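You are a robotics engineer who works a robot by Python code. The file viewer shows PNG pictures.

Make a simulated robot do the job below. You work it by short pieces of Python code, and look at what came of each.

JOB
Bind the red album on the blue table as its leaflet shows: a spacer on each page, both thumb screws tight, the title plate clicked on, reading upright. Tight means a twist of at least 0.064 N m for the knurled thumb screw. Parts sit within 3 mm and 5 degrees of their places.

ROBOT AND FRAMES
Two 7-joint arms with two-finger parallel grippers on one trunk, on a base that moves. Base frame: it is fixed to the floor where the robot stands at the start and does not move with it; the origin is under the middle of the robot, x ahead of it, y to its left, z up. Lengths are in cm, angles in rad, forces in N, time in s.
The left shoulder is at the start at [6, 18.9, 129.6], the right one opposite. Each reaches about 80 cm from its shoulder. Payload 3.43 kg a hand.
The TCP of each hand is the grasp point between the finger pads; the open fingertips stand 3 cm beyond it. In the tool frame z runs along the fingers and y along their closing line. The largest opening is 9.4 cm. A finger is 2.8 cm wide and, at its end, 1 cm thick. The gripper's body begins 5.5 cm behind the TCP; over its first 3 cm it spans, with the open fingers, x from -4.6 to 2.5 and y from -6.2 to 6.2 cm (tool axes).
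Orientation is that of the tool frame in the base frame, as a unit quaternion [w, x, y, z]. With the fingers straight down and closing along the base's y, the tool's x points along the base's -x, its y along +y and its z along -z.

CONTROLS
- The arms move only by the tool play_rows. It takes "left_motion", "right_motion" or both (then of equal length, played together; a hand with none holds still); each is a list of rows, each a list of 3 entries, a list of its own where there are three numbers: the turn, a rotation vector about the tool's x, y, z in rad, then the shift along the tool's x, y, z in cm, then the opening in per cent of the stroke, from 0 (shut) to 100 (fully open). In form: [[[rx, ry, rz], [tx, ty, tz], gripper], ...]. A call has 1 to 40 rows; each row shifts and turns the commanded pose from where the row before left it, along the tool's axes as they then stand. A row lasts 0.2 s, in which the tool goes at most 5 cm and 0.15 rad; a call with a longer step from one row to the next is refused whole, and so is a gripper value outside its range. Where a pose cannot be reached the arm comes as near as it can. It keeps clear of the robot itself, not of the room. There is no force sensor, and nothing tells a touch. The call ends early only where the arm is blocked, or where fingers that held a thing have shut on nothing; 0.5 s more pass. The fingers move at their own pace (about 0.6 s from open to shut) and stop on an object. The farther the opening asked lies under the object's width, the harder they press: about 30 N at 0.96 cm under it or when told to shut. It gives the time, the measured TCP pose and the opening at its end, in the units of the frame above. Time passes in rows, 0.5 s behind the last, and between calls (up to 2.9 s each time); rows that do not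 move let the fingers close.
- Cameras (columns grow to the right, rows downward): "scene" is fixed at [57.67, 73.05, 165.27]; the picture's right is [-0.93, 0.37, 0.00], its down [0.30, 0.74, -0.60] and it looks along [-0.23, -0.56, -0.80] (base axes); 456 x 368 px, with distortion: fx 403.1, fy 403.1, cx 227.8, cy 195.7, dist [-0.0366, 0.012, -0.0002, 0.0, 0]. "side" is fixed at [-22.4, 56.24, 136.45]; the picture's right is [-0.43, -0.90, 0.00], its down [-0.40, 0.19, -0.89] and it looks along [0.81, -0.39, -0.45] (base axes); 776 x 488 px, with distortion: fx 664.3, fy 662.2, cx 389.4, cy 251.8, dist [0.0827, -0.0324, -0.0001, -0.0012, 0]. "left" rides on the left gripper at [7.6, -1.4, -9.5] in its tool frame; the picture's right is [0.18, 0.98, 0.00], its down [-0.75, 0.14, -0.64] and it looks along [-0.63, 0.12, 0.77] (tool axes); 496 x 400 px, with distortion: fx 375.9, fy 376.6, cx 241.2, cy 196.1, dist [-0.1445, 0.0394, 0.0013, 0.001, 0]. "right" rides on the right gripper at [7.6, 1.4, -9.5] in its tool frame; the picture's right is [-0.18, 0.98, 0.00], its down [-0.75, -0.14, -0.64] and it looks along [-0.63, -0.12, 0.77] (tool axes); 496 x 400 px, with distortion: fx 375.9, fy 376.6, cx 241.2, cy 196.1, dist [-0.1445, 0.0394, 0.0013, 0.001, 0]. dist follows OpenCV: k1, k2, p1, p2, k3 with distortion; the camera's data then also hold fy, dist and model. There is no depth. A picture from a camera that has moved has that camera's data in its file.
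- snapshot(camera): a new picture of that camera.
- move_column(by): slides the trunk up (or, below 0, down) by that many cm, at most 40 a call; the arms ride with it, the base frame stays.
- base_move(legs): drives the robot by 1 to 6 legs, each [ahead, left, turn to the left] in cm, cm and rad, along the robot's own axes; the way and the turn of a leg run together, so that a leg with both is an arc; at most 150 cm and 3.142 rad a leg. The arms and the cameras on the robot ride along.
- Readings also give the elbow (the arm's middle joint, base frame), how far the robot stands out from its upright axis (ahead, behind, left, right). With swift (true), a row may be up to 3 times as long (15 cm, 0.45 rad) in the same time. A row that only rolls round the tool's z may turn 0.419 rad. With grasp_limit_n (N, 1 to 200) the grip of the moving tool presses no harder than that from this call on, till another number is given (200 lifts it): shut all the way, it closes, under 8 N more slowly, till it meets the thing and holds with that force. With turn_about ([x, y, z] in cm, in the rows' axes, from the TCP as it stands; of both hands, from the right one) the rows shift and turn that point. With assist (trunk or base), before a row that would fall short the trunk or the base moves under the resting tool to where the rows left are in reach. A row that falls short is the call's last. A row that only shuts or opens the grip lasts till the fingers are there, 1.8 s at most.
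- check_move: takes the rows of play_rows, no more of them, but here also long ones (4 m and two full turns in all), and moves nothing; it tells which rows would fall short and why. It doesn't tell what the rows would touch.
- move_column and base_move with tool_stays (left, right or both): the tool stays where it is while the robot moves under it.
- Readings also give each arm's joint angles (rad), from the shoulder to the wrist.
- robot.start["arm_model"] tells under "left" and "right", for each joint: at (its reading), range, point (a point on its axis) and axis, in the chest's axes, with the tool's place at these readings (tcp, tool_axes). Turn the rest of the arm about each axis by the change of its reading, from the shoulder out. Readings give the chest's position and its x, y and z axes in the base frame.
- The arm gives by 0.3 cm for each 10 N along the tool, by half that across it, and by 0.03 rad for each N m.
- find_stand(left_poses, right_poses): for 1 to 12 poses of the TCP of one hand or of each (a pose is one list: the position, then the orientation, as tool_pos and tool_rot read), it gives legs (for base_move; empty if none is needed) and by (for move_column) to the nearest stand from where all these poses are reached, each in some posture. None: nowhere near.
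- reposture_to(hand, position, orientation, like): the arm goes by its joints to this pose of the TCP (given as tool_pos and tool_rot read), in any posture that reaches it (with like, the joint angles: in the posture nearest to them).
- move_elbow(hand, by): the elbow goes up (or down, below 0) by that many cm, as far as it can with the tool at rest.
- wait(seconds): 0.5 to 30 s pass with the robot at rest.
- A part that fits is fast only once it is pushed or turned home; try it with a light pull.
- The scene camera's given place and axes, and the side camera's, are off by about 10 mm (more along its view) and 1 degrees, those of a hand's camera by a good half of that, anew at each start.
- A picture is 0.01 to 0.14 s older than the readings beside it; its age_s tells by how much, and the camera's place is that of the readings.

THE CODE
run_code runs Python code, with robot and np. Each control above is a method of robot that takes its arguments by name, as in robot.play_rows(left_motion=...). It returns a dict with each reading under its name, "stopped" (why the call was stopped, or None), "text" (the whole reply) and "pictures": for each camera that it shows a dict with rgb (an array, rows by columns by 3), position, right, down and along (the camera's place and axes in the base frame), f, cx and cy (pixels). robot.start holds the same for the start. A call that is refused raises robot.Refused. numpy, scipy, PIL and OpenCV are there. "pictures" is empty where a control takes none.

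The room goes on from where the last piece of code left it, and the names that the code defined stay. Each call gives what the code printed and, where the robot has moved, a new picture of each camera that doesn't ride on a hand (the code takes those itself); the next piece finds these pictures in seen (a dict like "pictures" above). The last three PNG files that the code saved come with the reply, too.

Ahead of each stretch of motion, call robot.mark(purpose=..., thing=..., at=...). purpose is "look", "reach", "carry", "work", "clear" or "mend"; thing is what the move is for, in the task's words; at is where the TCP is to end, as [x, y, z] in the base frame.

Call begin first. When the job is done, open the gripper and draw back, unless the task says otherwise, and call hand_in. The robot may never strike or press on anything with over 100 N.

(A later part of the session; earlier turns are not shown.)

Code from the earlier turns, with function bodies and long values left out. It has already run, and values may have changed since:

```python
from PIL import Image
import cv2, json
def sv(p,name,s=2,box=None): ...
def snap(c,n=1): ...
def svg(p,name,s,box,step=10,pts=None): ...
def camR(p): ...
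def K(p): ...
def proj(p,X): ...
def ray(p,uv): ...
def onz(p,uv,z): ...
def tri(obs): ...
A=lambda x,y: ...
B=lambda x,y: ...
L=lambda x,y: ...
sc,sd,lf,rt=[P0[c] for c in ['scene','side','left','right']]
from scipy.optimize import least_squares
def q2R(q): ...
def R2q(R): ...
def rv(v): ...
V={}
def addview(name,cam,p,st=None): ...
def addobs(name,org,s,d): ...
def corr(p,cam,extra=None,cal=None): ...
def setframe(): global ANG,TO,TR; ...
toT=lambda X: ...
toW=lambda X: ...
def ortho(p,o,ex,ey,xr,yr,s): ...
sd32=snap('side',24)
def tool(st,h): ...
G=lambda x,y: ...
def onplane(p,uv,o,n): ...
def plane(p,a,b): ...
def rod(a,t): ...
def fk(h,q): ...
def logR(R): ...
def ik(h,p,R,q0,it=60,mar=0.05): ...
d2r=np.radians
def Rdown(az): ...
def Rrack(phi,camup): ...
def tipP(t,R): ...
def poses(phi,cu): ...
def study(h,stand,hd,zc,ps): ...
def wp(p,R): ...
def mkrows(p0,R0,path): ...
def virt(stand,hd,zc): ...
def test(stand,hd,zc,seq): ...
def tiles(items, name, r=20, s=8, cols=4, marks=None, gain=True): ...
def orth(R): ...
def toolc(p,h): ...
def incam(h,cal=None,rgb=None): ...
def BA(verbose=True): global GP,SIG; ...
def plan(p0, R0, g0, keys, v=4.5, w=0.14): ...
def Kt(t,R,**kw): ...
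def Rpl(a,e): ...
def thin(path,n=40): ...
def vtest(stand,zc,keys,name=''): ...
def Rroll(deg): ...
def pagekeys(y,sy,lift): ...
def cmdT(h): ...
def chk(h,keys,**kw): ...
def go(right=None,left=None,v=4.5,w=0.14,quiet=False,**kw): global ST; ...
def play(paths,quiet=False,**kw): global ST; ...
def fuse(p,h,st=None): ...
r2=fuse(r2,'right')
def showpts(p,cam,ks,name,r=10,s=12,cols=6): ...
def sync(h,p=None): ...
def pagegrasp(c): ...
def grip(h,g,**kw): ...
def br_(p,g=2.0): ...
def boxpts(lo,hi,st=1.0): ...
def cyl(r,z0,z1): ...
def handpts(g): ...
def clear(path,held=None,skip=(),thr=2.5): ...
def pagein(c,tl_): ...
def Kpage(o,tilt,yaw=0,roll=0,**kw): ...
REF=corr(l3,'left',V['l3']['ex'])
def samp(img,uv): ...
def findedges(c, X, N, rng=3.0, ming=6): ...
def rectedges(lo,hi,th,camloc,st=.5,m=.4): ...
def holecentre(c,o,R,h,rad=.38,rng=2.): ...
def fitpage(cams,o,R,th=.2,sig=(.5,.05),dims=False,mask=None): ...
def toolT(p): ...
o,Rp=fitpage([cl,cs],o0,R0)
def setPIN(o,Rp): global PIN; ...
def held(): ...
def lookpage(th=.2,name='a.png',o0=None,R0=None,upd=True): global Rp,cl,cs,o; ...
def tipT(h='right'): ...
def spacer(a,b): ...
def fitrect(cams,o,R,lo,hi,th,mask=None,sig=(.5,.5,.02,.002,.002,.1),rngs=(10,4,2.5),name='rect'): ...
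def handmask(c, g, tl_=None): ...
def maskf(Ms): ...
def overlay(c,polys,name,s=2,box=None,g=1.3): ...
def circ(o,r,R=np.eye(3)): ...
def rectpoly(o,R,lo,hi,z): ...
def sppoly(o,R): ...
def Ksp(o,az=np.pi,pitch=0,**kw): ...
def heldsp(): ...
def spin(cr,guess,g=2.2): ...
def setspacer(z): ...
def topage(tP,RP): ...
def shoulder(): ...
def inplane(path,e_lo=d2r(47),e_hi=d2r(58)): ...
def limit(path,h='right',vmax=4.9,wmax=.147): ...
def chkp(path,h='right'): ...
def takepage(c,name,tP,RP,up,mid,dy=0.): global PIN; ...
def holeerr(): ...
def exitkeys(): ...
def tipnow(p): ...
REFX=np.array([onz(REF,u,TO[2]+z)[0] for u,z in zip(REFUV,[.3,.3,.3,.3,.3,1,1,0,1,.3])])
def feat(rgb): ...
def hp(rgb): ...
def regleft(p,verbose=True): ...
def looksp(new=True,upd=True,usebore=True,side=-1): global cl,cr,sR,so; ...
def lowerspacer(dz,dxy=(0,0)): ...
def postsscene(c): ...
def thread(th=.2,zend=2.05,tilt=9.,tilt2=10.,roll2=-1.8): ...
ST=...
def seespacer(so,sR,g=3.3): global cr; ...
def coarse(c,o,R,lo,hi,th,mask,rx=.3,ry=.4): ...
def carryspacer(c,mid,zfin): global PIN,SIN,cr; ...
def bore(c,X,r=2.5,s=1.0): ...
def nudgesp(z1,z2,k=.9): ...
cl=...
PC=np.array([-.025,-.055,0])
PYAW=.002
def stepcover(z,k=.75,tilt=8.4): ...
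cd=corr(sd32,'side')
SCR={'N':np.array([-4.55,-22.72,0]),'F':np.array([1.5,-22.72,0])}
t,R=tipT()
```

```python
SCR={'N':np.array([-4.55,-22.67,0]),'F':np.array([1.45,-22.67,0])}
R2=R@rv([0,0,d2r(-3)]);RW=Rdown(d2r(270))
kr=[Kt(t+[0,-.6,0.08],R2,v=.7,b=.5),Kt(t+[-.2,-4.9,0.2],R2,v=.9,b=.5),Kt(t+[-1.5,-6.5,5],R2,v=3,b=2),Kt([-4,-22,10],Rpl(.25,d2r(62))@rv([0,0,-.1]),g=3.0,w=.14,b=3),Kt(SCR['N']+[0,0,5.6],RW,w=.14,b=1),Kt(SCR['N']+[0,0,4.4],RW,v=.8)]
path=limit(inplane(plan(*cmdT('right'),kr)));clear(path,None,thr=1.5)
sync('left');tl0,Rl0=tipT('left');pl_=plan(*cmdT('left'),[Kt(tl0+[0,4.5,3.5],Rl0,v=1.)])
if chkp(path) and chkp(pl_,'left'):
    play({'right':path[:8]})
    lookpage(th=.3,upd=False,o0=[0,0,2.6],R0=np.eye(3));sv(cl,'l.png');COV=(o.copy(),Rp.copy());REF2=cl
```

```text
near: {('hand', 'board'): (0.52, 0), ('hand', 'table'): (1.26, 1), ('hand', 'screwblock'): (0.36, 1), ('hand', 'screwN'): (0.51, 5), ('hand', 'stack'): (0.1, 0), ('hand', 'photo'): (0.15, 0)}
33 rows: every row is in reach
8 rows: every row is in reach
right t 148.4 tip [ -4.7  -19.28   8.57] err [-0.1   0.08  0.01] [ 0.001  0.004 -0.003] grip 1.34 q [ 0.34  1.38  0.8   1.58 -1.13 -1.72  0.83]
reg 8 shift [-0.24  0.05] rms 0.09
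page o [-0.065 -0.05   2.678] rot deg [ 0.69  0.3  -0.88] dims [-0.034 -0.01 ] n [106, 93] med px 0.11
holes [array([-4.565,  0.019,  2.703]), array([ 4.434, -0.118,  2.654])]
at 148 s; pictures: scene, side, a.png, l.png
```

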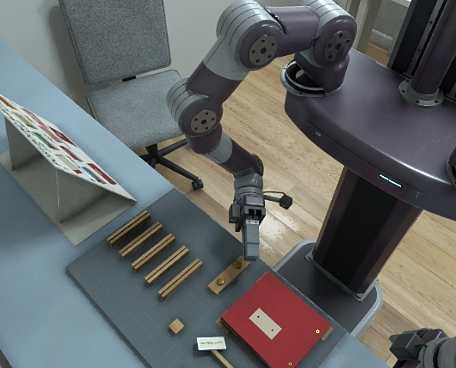

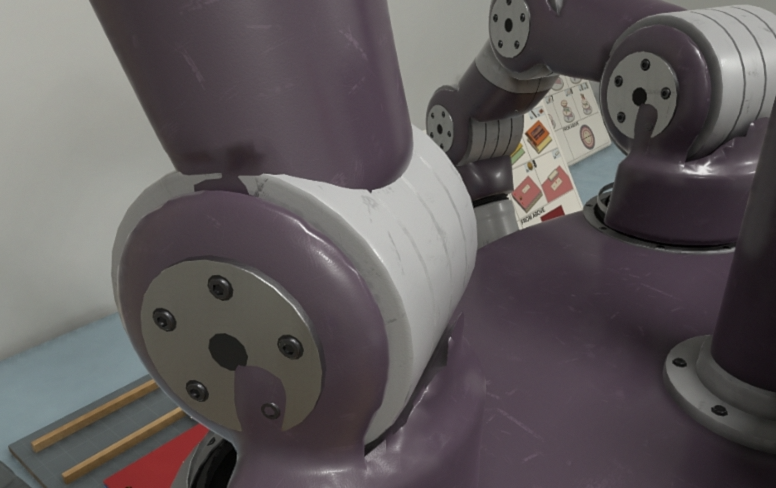

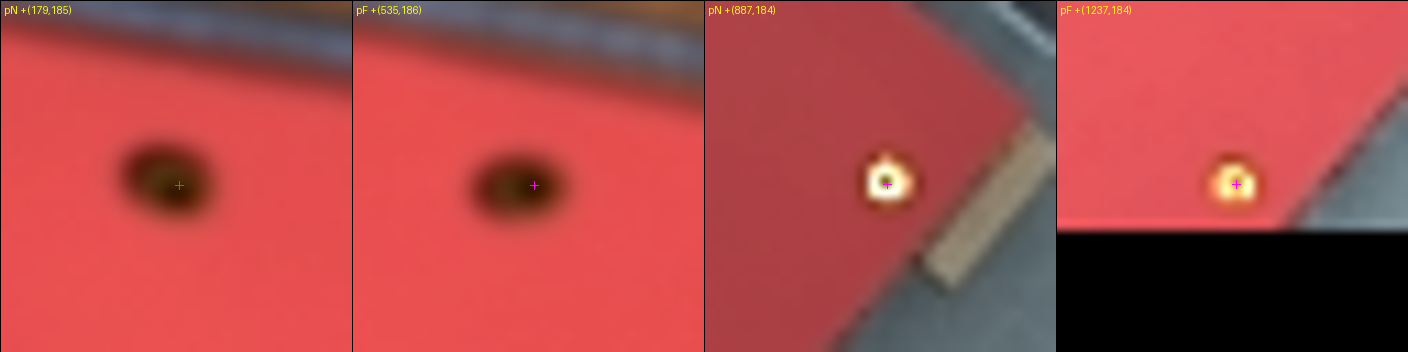

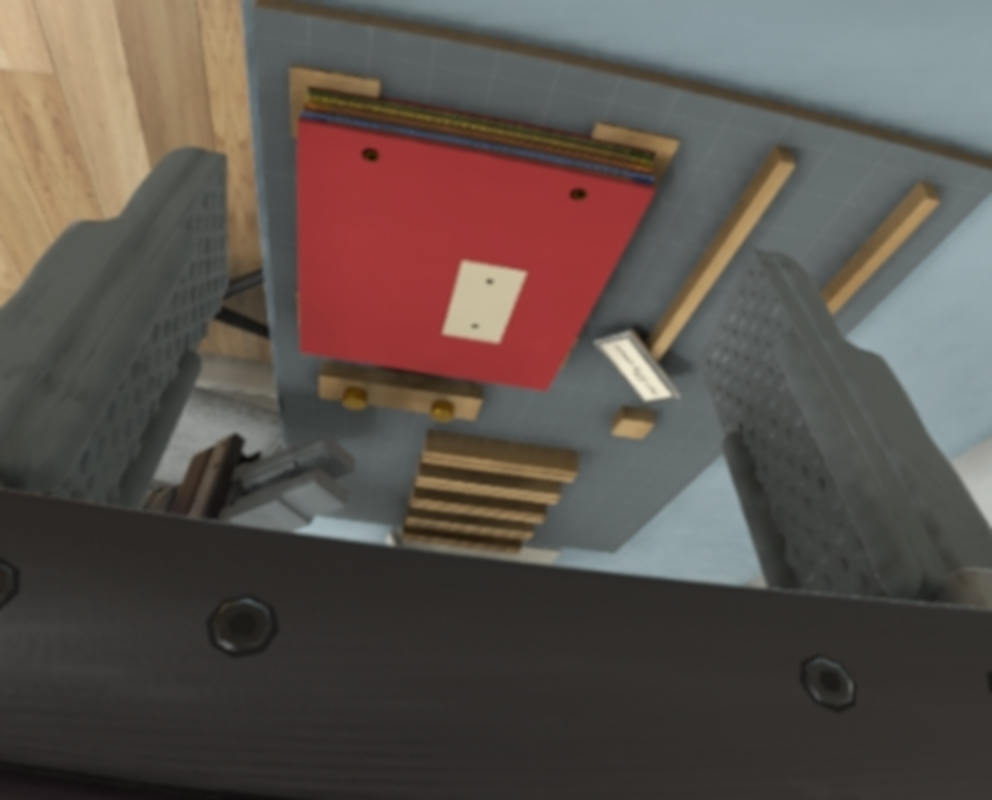

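```python
robot.mark(purpose='reach',thing='thumb screw',at=[float(x) for x in toW(SCR['N']+[0,0,4.4])])
play({'right':path[8:],'left':pl_})
r18=fuse(snap('right',8),'right');cr=corr(r18,'right');print(tipnow(r18))
overlay(cr,[circ(SCR[k]+[0,0,z],.8) for k in SCR for z in(1.2,2.05)]+[rectpoly(*COV,[-7.6,-16.5],[7.6,1.1],.15)],'r.png')
l5=fuse(snap('left',8),'left');sv(l5,'l.png')
```

```text
right t 154.3 tip [ -4.58 -22.66   4.33] err [-0.05  0.01 -0.07] [ 0.002 -0.006  0.001] grip 2.99 q [-0.29  0.85  0.5   1.84 -0.03 -0.05 -1.26]
left t 154.3 tip [-0.9  16.12 20.77] err [ 0.12 -0.01 -0.09] [-0.  0.  0.] grip 9.39 q [ 0.5   0.18  0.98  1.38  0.42  0.82 -2.38]
[ -4.589 -22.63    4.297]
at 154 s; pictures: scene, side, r.png, l.png
```

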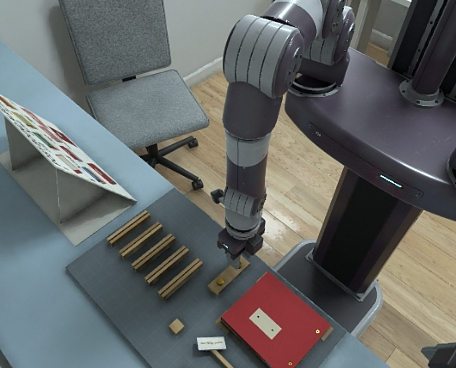

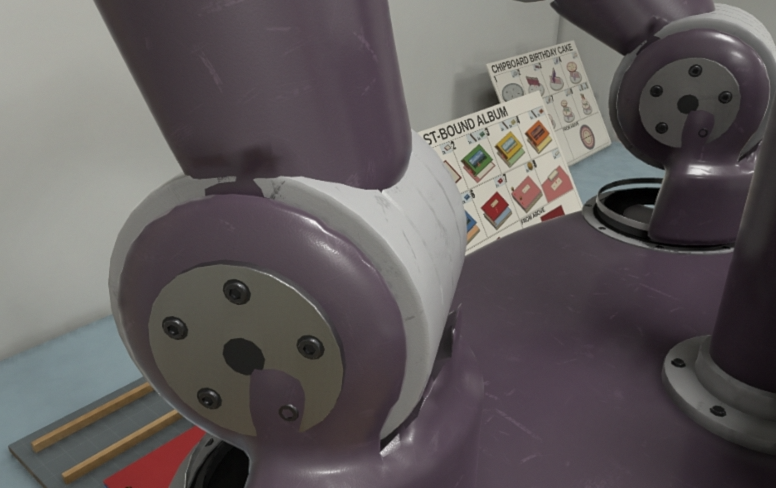

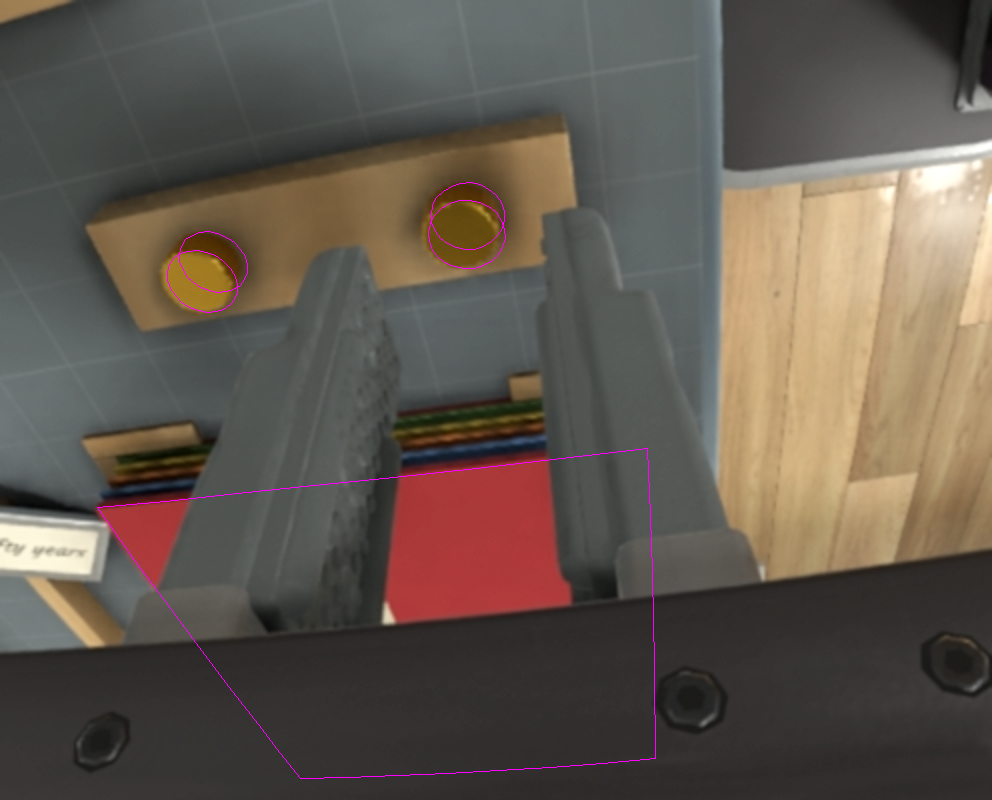

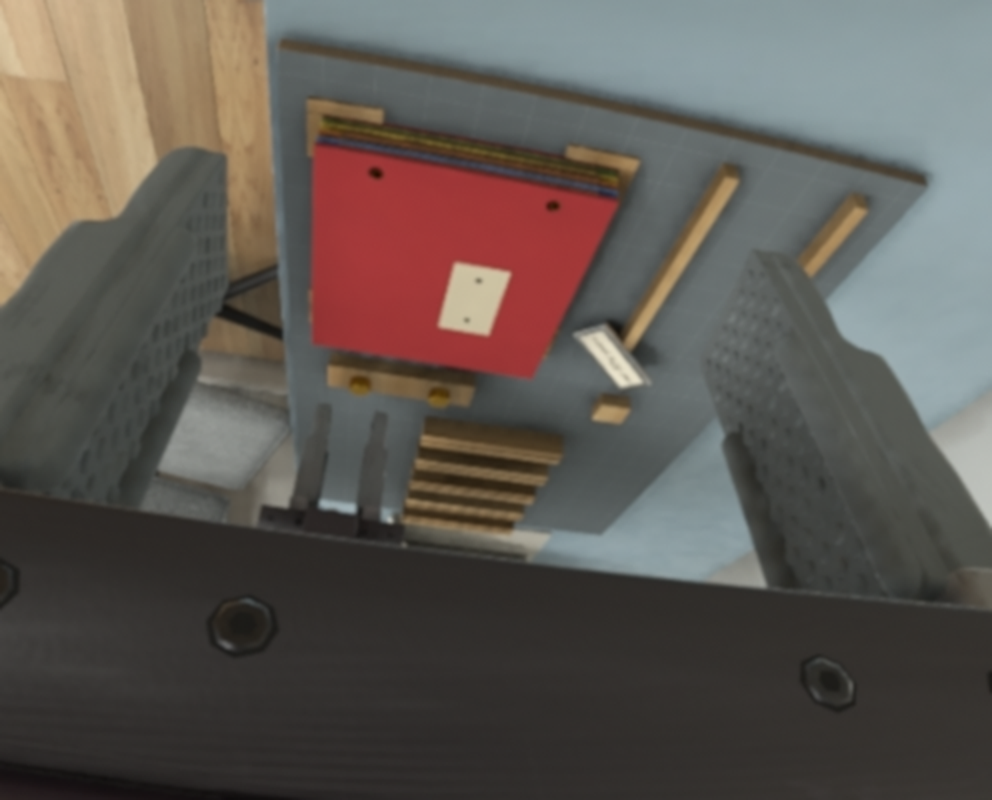

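```python
def reref(old,p,pts):
    c=corr(p,'left');A_=hp(old['rgb']);B_=hp(p['rgb'])
    for it in range(2):
        U=[];X=[]
        for x in pts:
            u=proj(c,x)[0];r=7;x0,y0=int(u[0])-r,int(u[1])-r;gx,gy=np.meshgrid(np.arange(2*r+1)+x0,np.arange(2*r+1)+y0)
            uv=proj(old,onz(c,np.c_[gx.ravel(),gy.ravel()],x[2])).astype(np.float32).reshape(2*r+1,2*r+1,2);t=cv2.remap(A_,uv[...,0],uv[...,1],cv2.INTER_CUBIC)
            try: cc,W=cv2.findTransformECC(t,B_,np.float32([[1,0,x0],[0,1,y0]]),cv2.MOTION_TRANSLATION,(3,50,1e-5),None,1)
            except cv2.error: continue
            if cc>.9:U.append(u+W[:,2]-[x0,y0]);X.append(x)
        U=np.array(U);X=np.array(X);c0=corr(p,'left');f=lambda x:corr(c0,'left',cal=x)
        s=least_squares(lambda x:np.r_[(proj(f(x),X)-U).ravel()/.15,x/[.07,.07,.07,.002,.002,.002]],np.zeros(6),loss='soft_l1');c=f(s.x)
    print('reref',len(U),s.x,np.std(proj(c,X)-U));return c
covX=onplane(REF2,[L(462,261),L(526,271),L(500,343),L(442,335),L(370,154),L(578,193),L(301,351),L(546,390)],toW(COV[0]+[0,0,.15]),TR@COV[1][:,2]);print(toT(covX))
REFold=REF;REF=reref(REF2,l5,list(REFX)+list(covX))
REFUV=np.float32([[154,50],[190,55],[155,76],[285,74],[318,80],[365,85],[428,101],[142,23],[461,90],[306,205]]);REFX=np.array([onz(REF,u,TO[2]+z)[0] for u,z in zip(REFUV,[.3,.3,.3,.3,.3,1,1,0,0,1])])
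def headfit(c,X,rad=.8):
    # top rim of a screw head, in the plane z of X
    h,r_,uv=holecentre(c,np.array(X,float),np.eye(3),[0,0,0],rad,4.);return np.array(X)+h,r_
for k in 'NF':print(headfit(cr,SCR[k]+[0,0,2.02]))
tw=SCR['N']+[.07,0,1.46]
go(right=[Kt(tw,RW,v=1.)])
cr=corr(fuse(snap('right',8),'right'),'right');hh,r_=headfit(cr,SCR['N']+[0,0,2.02]);p,R=toolT(cr);print(hh,r_,'in tool',(hh-p)@R)
overlay(cr,[circ(hh,.8),circ(hh-[0,0,.82],.8),circ(tipnow(cr)*[1,1,0]+[0,0,2.02],.05)],'r.png',6,(150,80,320,210))
```

```text
[[  0.207  -5.596   2.76 ]
 [  3.356  -5.542   2.744]
 [  3.403 -12.102   2.664]
 [  0.131 -12.198   2.68 ]
 [ -4.583   0.272   2.856]
 [  4.295   0.163   2.808]
 [ -7.803 -16.13    2.674]
 [  7.183 -16.443   2.592]]
reref 14 [ 0.01   0.043  0.128 -0.001 -0.001  0.001] 0.1235607364947346
(array([ -4.432, -22.689,   2.02 ]), np.float64(0.7757666057935905))
(array([  1.602, -22.678,   2.02 ]), np.float64(0.7944978010708128))
right t 155.5 tip [ -4.51 -22.65   1.45] err [-0.04  0.02 -0.01] [ 0.002 -0.003 -0.002] grip 2.99 q [-0.29  0.94  0.51  1.76 -0.01 -0.07 -1.28]
[ -4.429 -22.626   2.02 ] 0.7946701562344293 in tool [ 0.049 -0.09   2.417]
at 156 s; pictures: scene, side, r.png
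```

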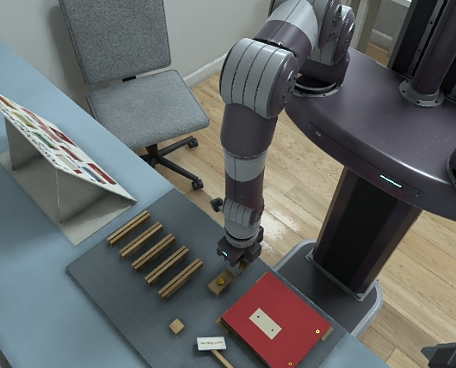

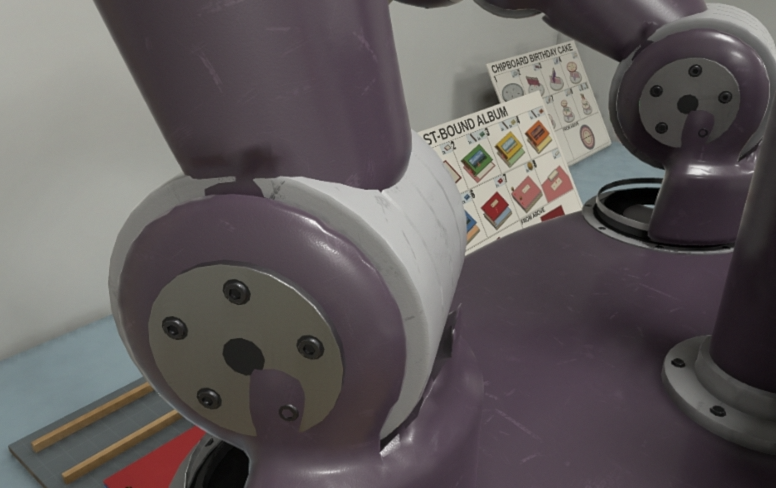

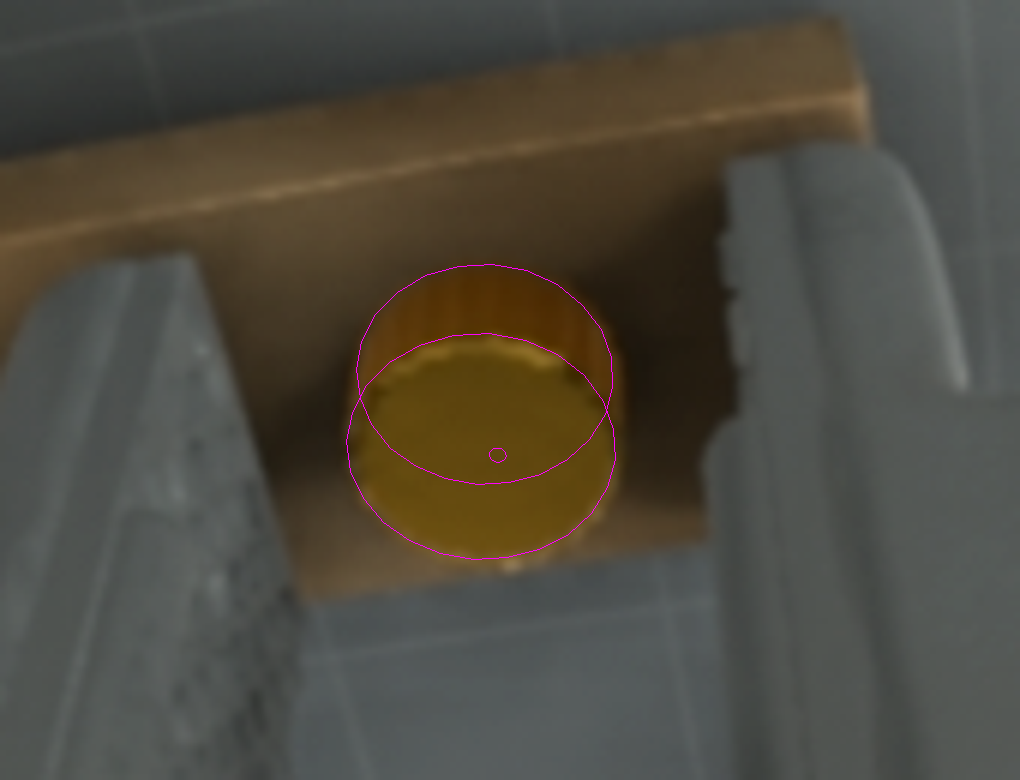

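```python
t,R=tipT();p=cmdT('right')[0]+[.06,0,0]
play({'right':[(p,R,3.0),(p,R,0.)]},grasp_limit_n=16)
def headin():
    global cr
    cr=corr(fuse(snap('right',8),'right'),'right');p,R=toolT(cr);h,r_,uv=holecentre(cr,p+R@[0,0,HZ],R,[0,0,0],.8,4.);print('head in tool',h+[0,0,HZ],r_);return h+[0,0,HZ]
HZ=2.42;HIN=headin()
POST={'N':PC+rv([0,0,PYAW])@[-4.5,0,0],'F':PC+rv([0,0,PYAW])@[4.5,0,0]}
if 1.3<ST['right_grip_width']<1.8:
    t,R=tipT()
    kr=[Kt(t+[0,0,1.6],R,v=.8,b=1),Kt(t+[0,1,5],R,v=3),Kt(POST['N']+[0,0,6.6],R,v=4),Kt(POST['N']+[0,0,5.6],R,v=.6)]
    if chk('right',kr):
        robot.mark(purpose='carry',thing='thumb screw',at=[float(x) for x in toW(POST['N']+[0,0,6.4])])
        go(right=kr);HIN=headin();cl=regleft(fuse(snap('left',12),'left'));p,R=toolT(cr);hh=p+R@HIN;print(hh)
        overlay(cr,[circ(hh,.8),circ(POST['N']+[0,0,2.64],.28)],'r.png',5,(130,50,350,210))
        u=proj(cl,toW(POST['N']+[0,0,4.5]))[0].astype(int);overlay(cl,[circ(hh,.8),circ(hh-[0,0,.82],.8),circ(POST['N']+[0,0,2.64],.28)],'l.png',12,(u[0]-35,u[1]-30,u[0]+35,u[1]+30))
```

```text
right t 157.1 tip [ -4.32 -22.53   1.31] err [ 0.1   0.14 -0.15] [ 0.    -0.     0.001] grip 1.5 q [-0.29  0.94  0.51  1.76 -0.   -0.06 -1.29]
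head in tool [-0.044 -0.071  2.42 ] 0.7519699851100932
12 rows: every row is in reach
right t 159.8 tip [-4.69  0.15  5.47] err [-0.16  0.21 -0.13] [ 0.    -0.     0.001] grip 1.5 q [-0.82  1.03  0.29  1.45  0.    0.37 -0.76]
head in tool [-0.03 -0.04  2.42] 0.7751802818187836
reg 6 shift [-0.06  0.07] rms 0.15
[-4.519  0.212  6.132]
at 160 s; pictures: scene, side, r.png, l.png
```

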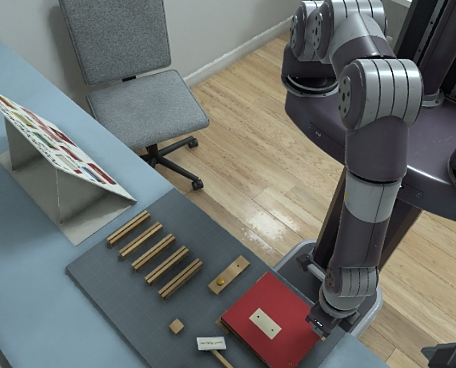

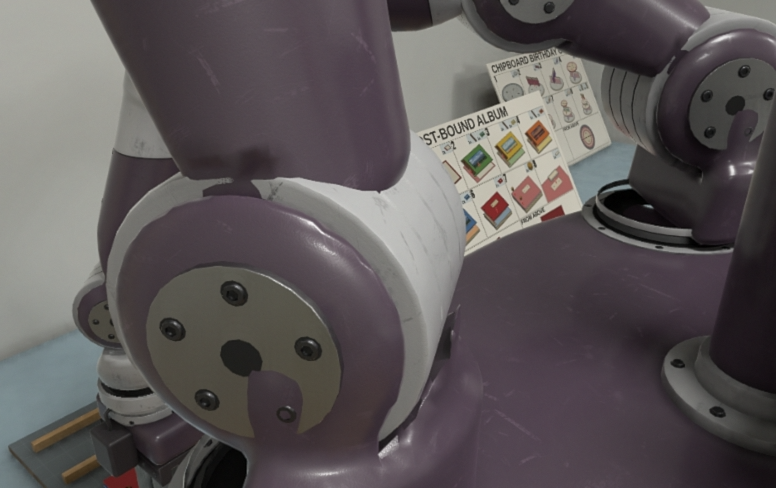

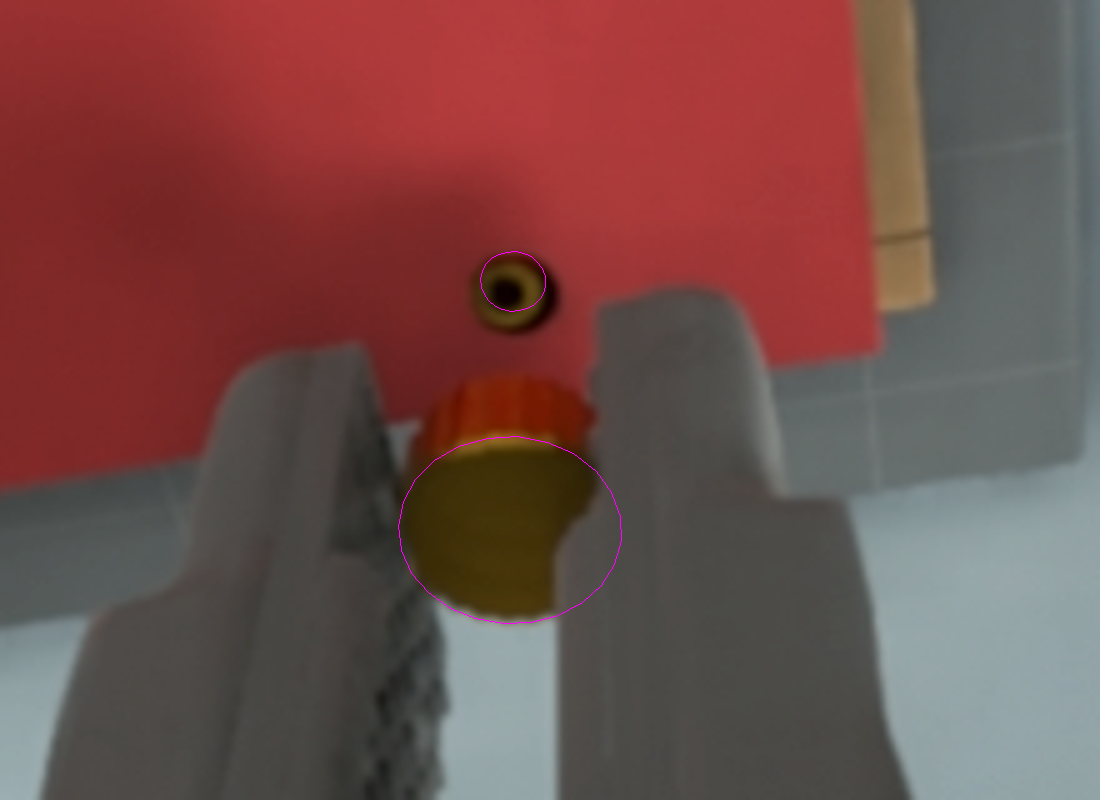

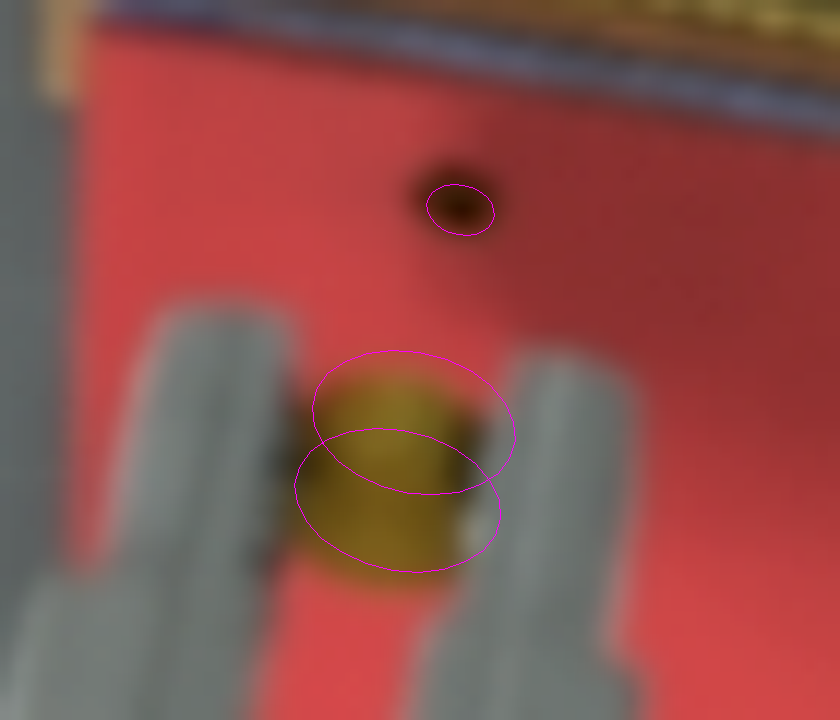

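```python
def shiftcam(c,d): q=dict(c);q['position']=c['position']+TR@np.array(d);return q
def covedges(c,key,g=1.6,rng=5):
    P_=POST[key];sx=np.sign(P_[0]);Rc=rv([0,0,d2r(-.88)]);oc=np.array([-.065,-.05,2.73])
    X=np.array([[x,1.1,0] for x in P_[0]+np.arange(-5,5,.2) if abs(x)<7.3]+[[sx*7.6,y,0] for y in np.arange(-4,.9,.2)])
    N=np.array([[[0,1,0],[1,0,0]] if abs(x[0])<7.5 else [[sx,0,0],[0,1,0]] for x in X],float);X=X@Rc.T+oc;N=N@Rc.T
    k=maskf({id(c):handmask(cr,g)})(c,X);X,N=X[k],N[k];uv,n,ok=findedges(c,X,N,rng);Y=toT(onz(c,uv[ok],TO[2]+2.73));e=((Y-X[ok])*N[ok,0]).sum(1);sp=np.abs(N[ok,0,1])>.5
    return np.array([sx*np.median(e[~sp]) if (~sp).any() else np.nan,np.median(e[sp])])
def headleft(c,hh):
    d=np.zeros(3);an=np.radians(np.linspace(50,130,9));D=np.c_[np.cos(an),np.sin(an),0*an];D=np.r_[D,-D];T_=np.c_[-D[:,1],D[:,0],D[:,2]]
    X=.81*D;X[:9,2]=-.8
    for rng in(3.5,2):
        uv,n,ok=findedges(c,X+hh+d,np.stack([D,T_],1),rng)
        s=least_squares(lambda x:((proj(c,toW(X[ok]+hh+[x[0],x[1],0]))-uv[ok])*n[ok]).sum(1)+x[2],[0,0,0.],loss='soft_l1',f_scale=.3);d[:2]=s.x[:2]
    return d
EOFF={}
def lookscrew(key,first=False):
    global cl,HIN
    HIN=headin();HIN[1]=0;cl=regleft(fuse(snap('left',12),'left'));p,R=toolT(cr);hh=p+R@HIN;P_=POST[key]+[0,0,2.64]
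    e=covedges(cr,key)
    if first:
        b,uv=bore(cr,P_,6,3.);EOFF[key]=e-(b-P_)[:2];print('bore',b-P_,'edge off',EOFF[key])
    e=e-EOFF[key];dl=headleft(cl,hh);print('right says',-e,'left says',dl)
    vr=P_+[0,.8,0]-toT(cr['position']);vr/=-vr[2];vl=hh-toT(cl['position']);vl/=-vl[2]
    # true tool offset d: right sees -e=d_xy+vr*dz ; left sees d_xy+vl*dz
    Am=np.array([[1,0,vr[0]],[0,1,vr[1]],[1,0,vl[0]],[0,1,vl[1]],[0,0,1]]);bm=np.r_[-e,dl[:2],0];w=1/np.array([.03,.03,.07,.05,.1]);k=~np.isnan(bm)
    d=np.linalg.lstsq(Am[k]*w[k,None],bm[k]*w[k],rcond=None)[0];hh=hh+d;print('head from post',(hh-POST[key]).round(3),'tilt',logR(R@Rdown(np.arctan2(R[1,0],R[0,0])).T).round(3))
    overlay(shiftcam(cr,d),[circ(hh,.8),circ(P_,.28)],'r.png',4,(130,50,350,210))
    u=proj(cl,toW(P_+[0,0,1]))[0].astype(int);overlay(cl,[circ(hh,.8),circ(hh-[0,0,.8],.8),circ(P_,.28)],'l.png',10,(u[0]-35,u[1]-25,u[0]+35,u[1]+30))
    return hh-POST[key]
e=lookscrew('N',True);t,R=tipT()
go(right=[Kt(t+[-.8*e[0],-.8*e[1],4.35-e[2]],R,v=.7)]);e=lookscrew('N')
```

```text
head in tool [-0.029 -0.039  2.42 ] 0.7764027140225709
reg 6 shift [-0.05  0.06] rms 0.15
bore [0.086 0.099 0.   ] edge off [-0.012 -0.104]
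right says [-0.086 -0.099] left says [-0.086 -0.262  0.   ]
head from post [-0.127  0.125  6.219] tilt [0.001 0.    0.   ]
right t 161.3 tip [-4.49 -0.06  3.67] err [-0.07  0.1  -0.06] [ 0.    -0.     0.001] grip 1.5 q [-0.82  1.08  0.29  1.42  0.    0.35 -0.76]
head in tool [ 0.001 -0.042  2.42 ] 0.7807516615521731
reg 6 shift [0.03 0.19] rms 0.16
right says [-0.021 -0.078] left says [ 0.046 -0.251  0.   ]
head from post [ 0.022 -0.149  4.386] tilt [-0.     0.001 -0.   ]
at 161 s; pictures: scene, side, r.png, l.png
```

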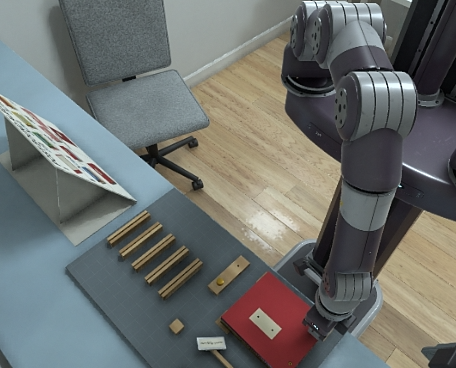

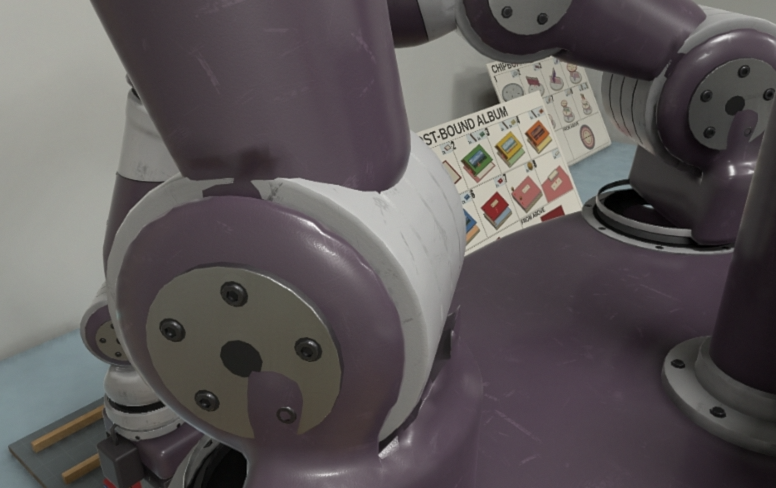

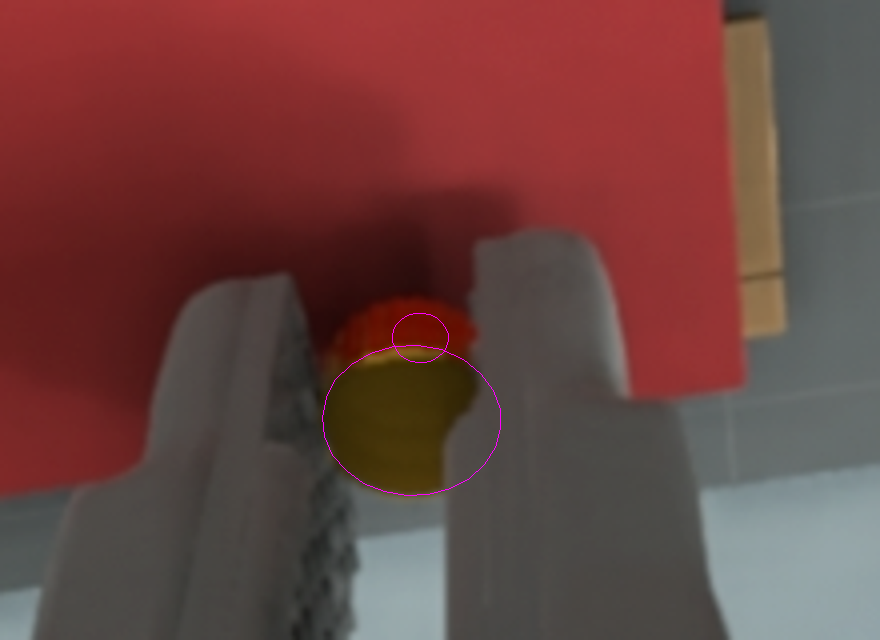

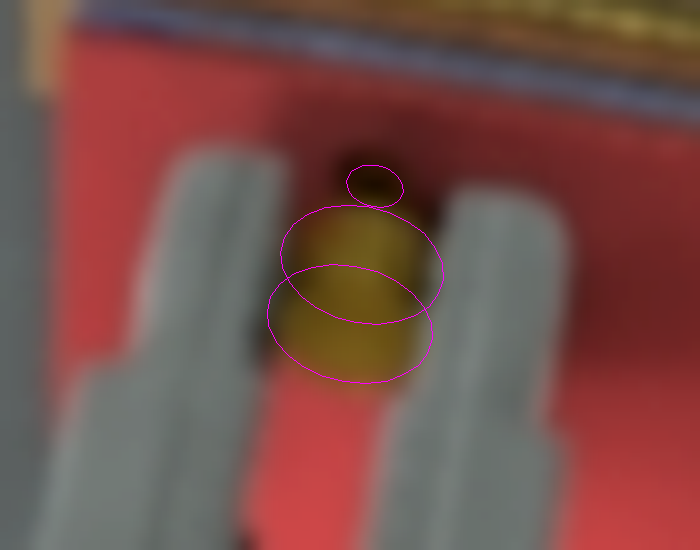

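```python
import inspect
e=lookscrew('N'); print(tipT(),cmdT('right')[2])
sv(cr['rgb'],'full.png',2) if 'sv' in globals() else None
```

```text
head in tool [ 0.003 -0.046  2.42 ] 0.7823365397046276
reg 6 shift [0.03 0.18] rms 0.15
right says [-0.022 -0.085] left says [ 0.044 -0.248  0.   ]
head from post [ 0.021 -0.155  4.381] tilt [-0.     0.001 -0.   ]
(array([-4.424, -0.164,  3.731]), array([[-0., -1.,  0.],
       [-1.,  0., -0.],
       [-0.,  0., -1.]])) 0.0
at 161 s; pictures: r.png, l.png, full.png
```

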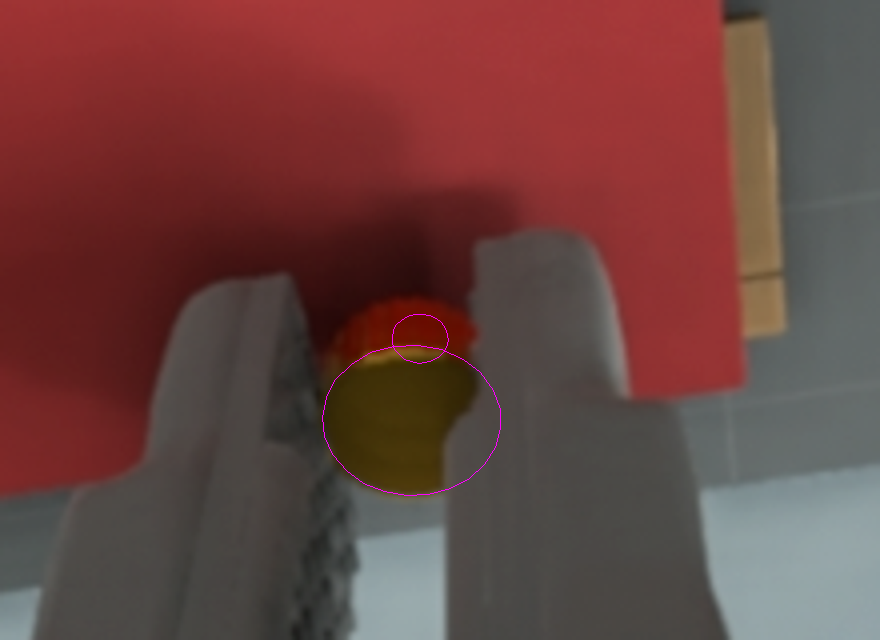

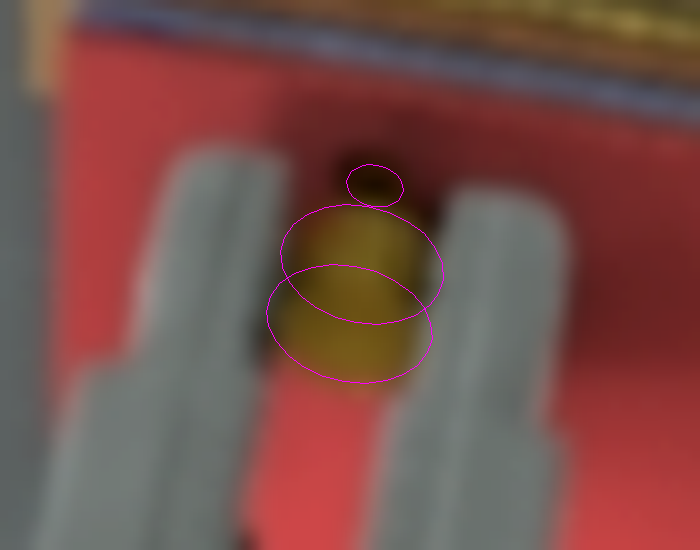

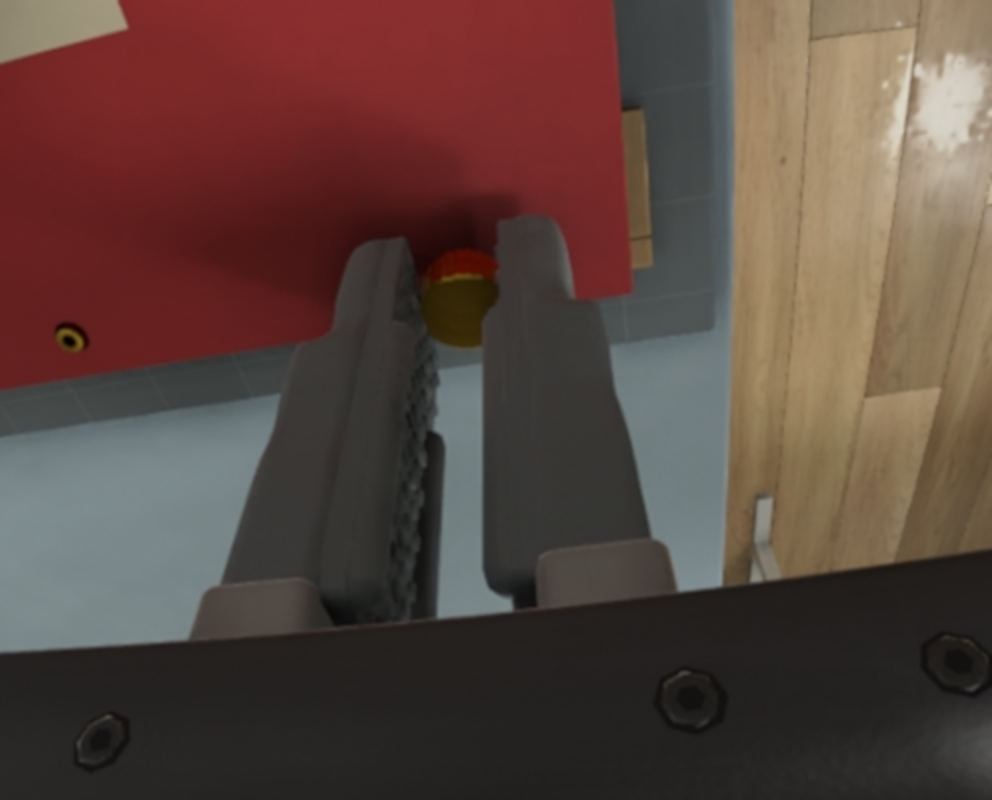

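```python
t,R=tipT()
robot.mark(purpose="carry",thing="thumb screw",at=[float(v) for v in toW(t+[0,.13,3-.5])])
go(right=[Kt(t+[-.015,.13,-.2],R,n=2)])
e=lookscrew('N')
```

```text
right t 162.1 tip [-4.46  0.06  3.53] err [-0.02  0.1  -0.  ] [ 0.    -0.     0.001] grip 1.5 q [-0.82  1.09  0.29  1.41  0.    0.35 -0.76]
head in tool [ 0.007 -0.019  2.42 ] 0.7942331488041137
reg 6 shift [0.03 0.18] rms 0.13
right says [-0.072 -0.125] left says [-0.007 -0.206  0.   ]
head from post [ 0.044 -0.008  4.146] tilt [-0.  0. -0.]
at 162 s; pictures: scene, side, r.png, l.png
```

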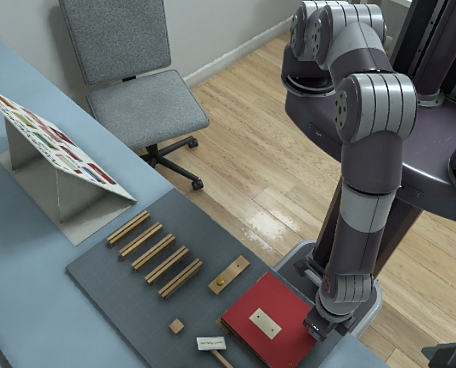

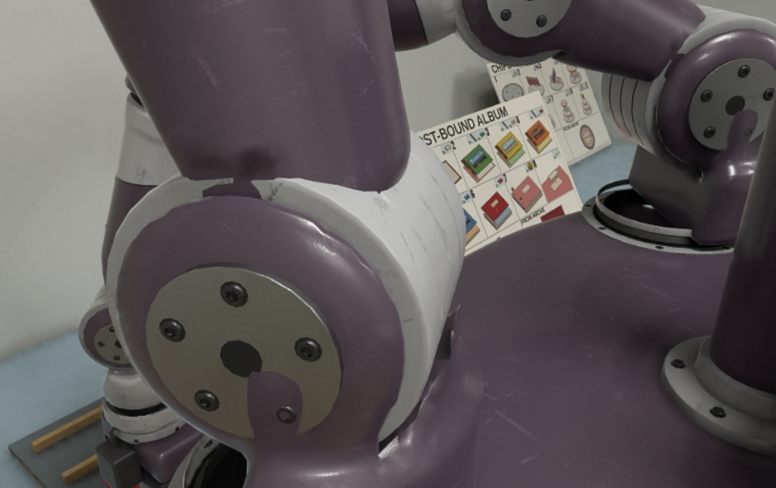

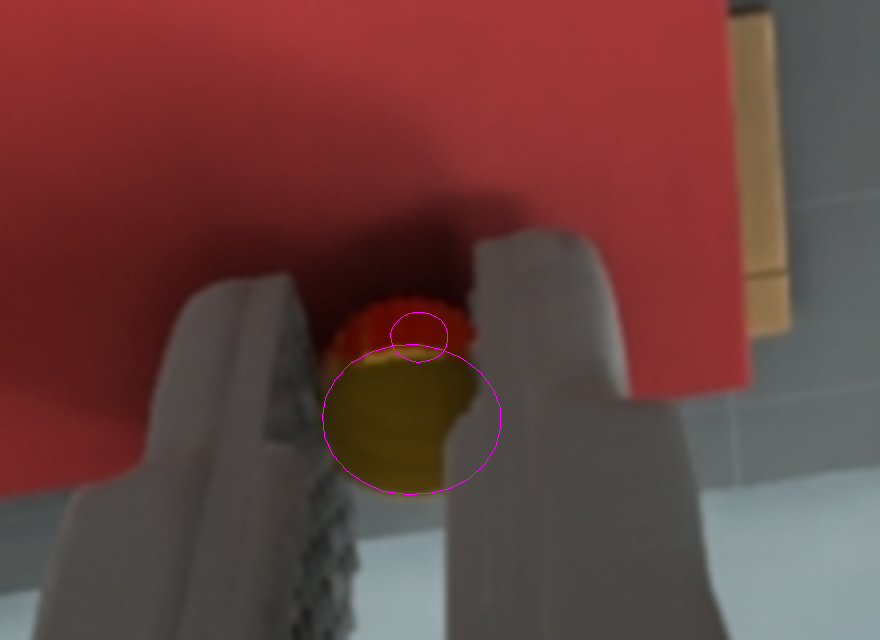

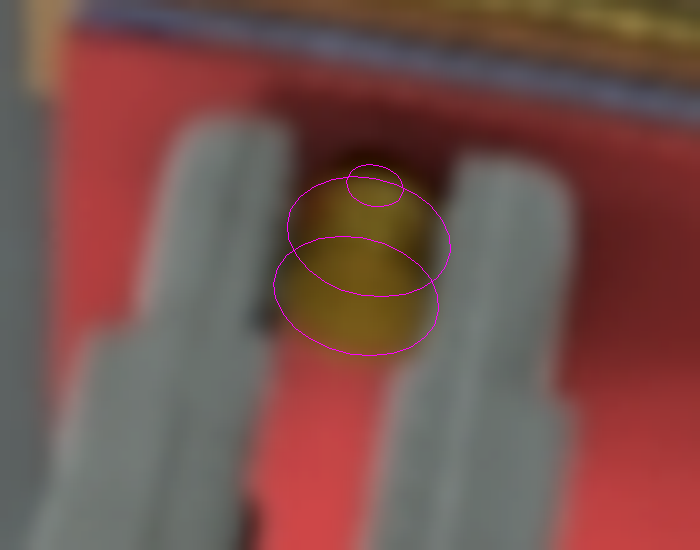

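```python
t,R=tipT();cr0=cr;cl0=cl
robot.mark(purpose="carry",thing="thumb screw",at=[float(v) for v in toW(t+[0,0,3-.42])])
go(right=[Kt(t+[-.02,0,-.42],R,n=3)])
e=lookscrew('N')
```

```text
right t 163.3 tip [-4.52  0.15  3.08] err [-0.07  0.18 -0.03] [ 0.    -0.     0.001] grip 1.5 q [-0.82  1.1   0.29  1.4   0.    0.35 -0.76]
head in tool [ 0.016 -0.037  2.42 ] 0.7945323347436742
reg 6 shift [0.   0.07] rms 0.11
right says [-0.102 -0.055] left says [-0.021 -0.216  0.   ]
head from post [-0.014  0.036  3.769] tilt [-0.     0.002 -0.   ]
at 163 s; pictures: scene, side, r.png, l.png
```

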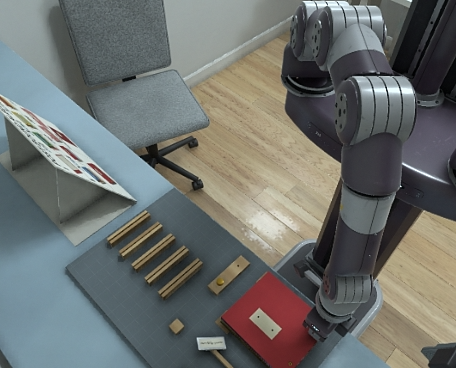

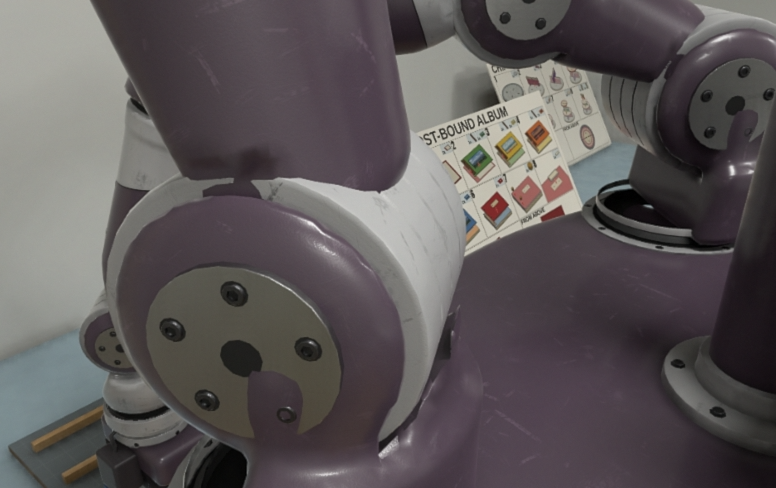

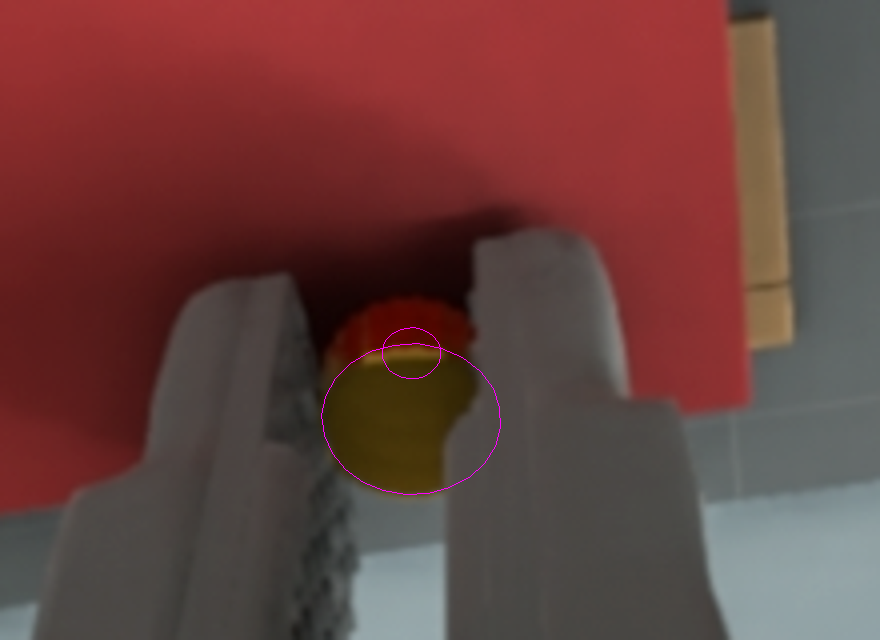

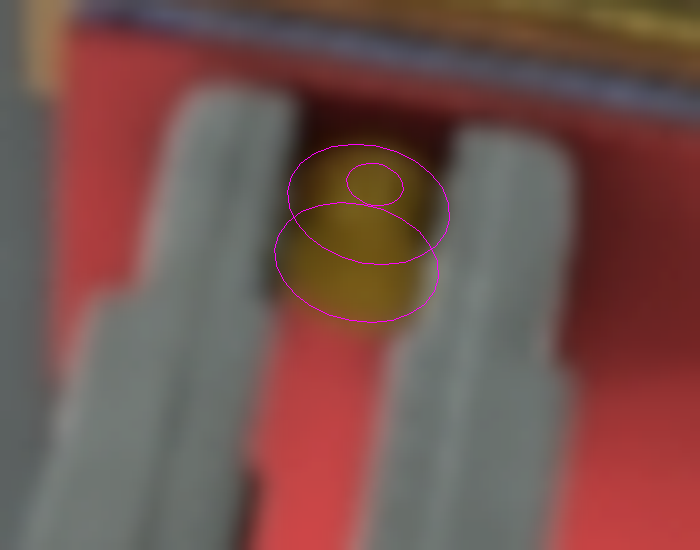

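```python
def knurl(n=24):
    ps=[robot.snapshot(camera='right')['pictures']['right']['rgb'].astype(np.float32) for i in range(n)]
    return np.mean(ps,0)
def showk(ims,name='k.png',box=(205,118,262,178),s=10):
    out=[]
    for im in ims:
        a=im[box[1]:box[3],box[0]:box[2]];a=255*(np.clip(a/140,0,1))**.8
        out.append(cv2.resize(a,None,fx=s,fy=s,interpolation=cv2.INTER_CUBIC))
    Image.fromarray(np.clip(np.hstack(out),0,255).astype(np.uint8)).save(name)
K0=knurl();showk([K0],s=14)
print(robot.start['arm_model']['right'] if False else [ (j['range']) for j in robot.start['arm_model']['right']['joints']] if isinstance(robot.start['arm_model']['right'],dict) and 'joints' in robot.start['arm_model']['right'] else robot.start['arm_model']['right'].keys())
```

```text
dict_keys(['at', 'range', 'point', 'axis', 'slides', 'tcp', 'tool_axes'])
at 163 s; pictures: k.png
```

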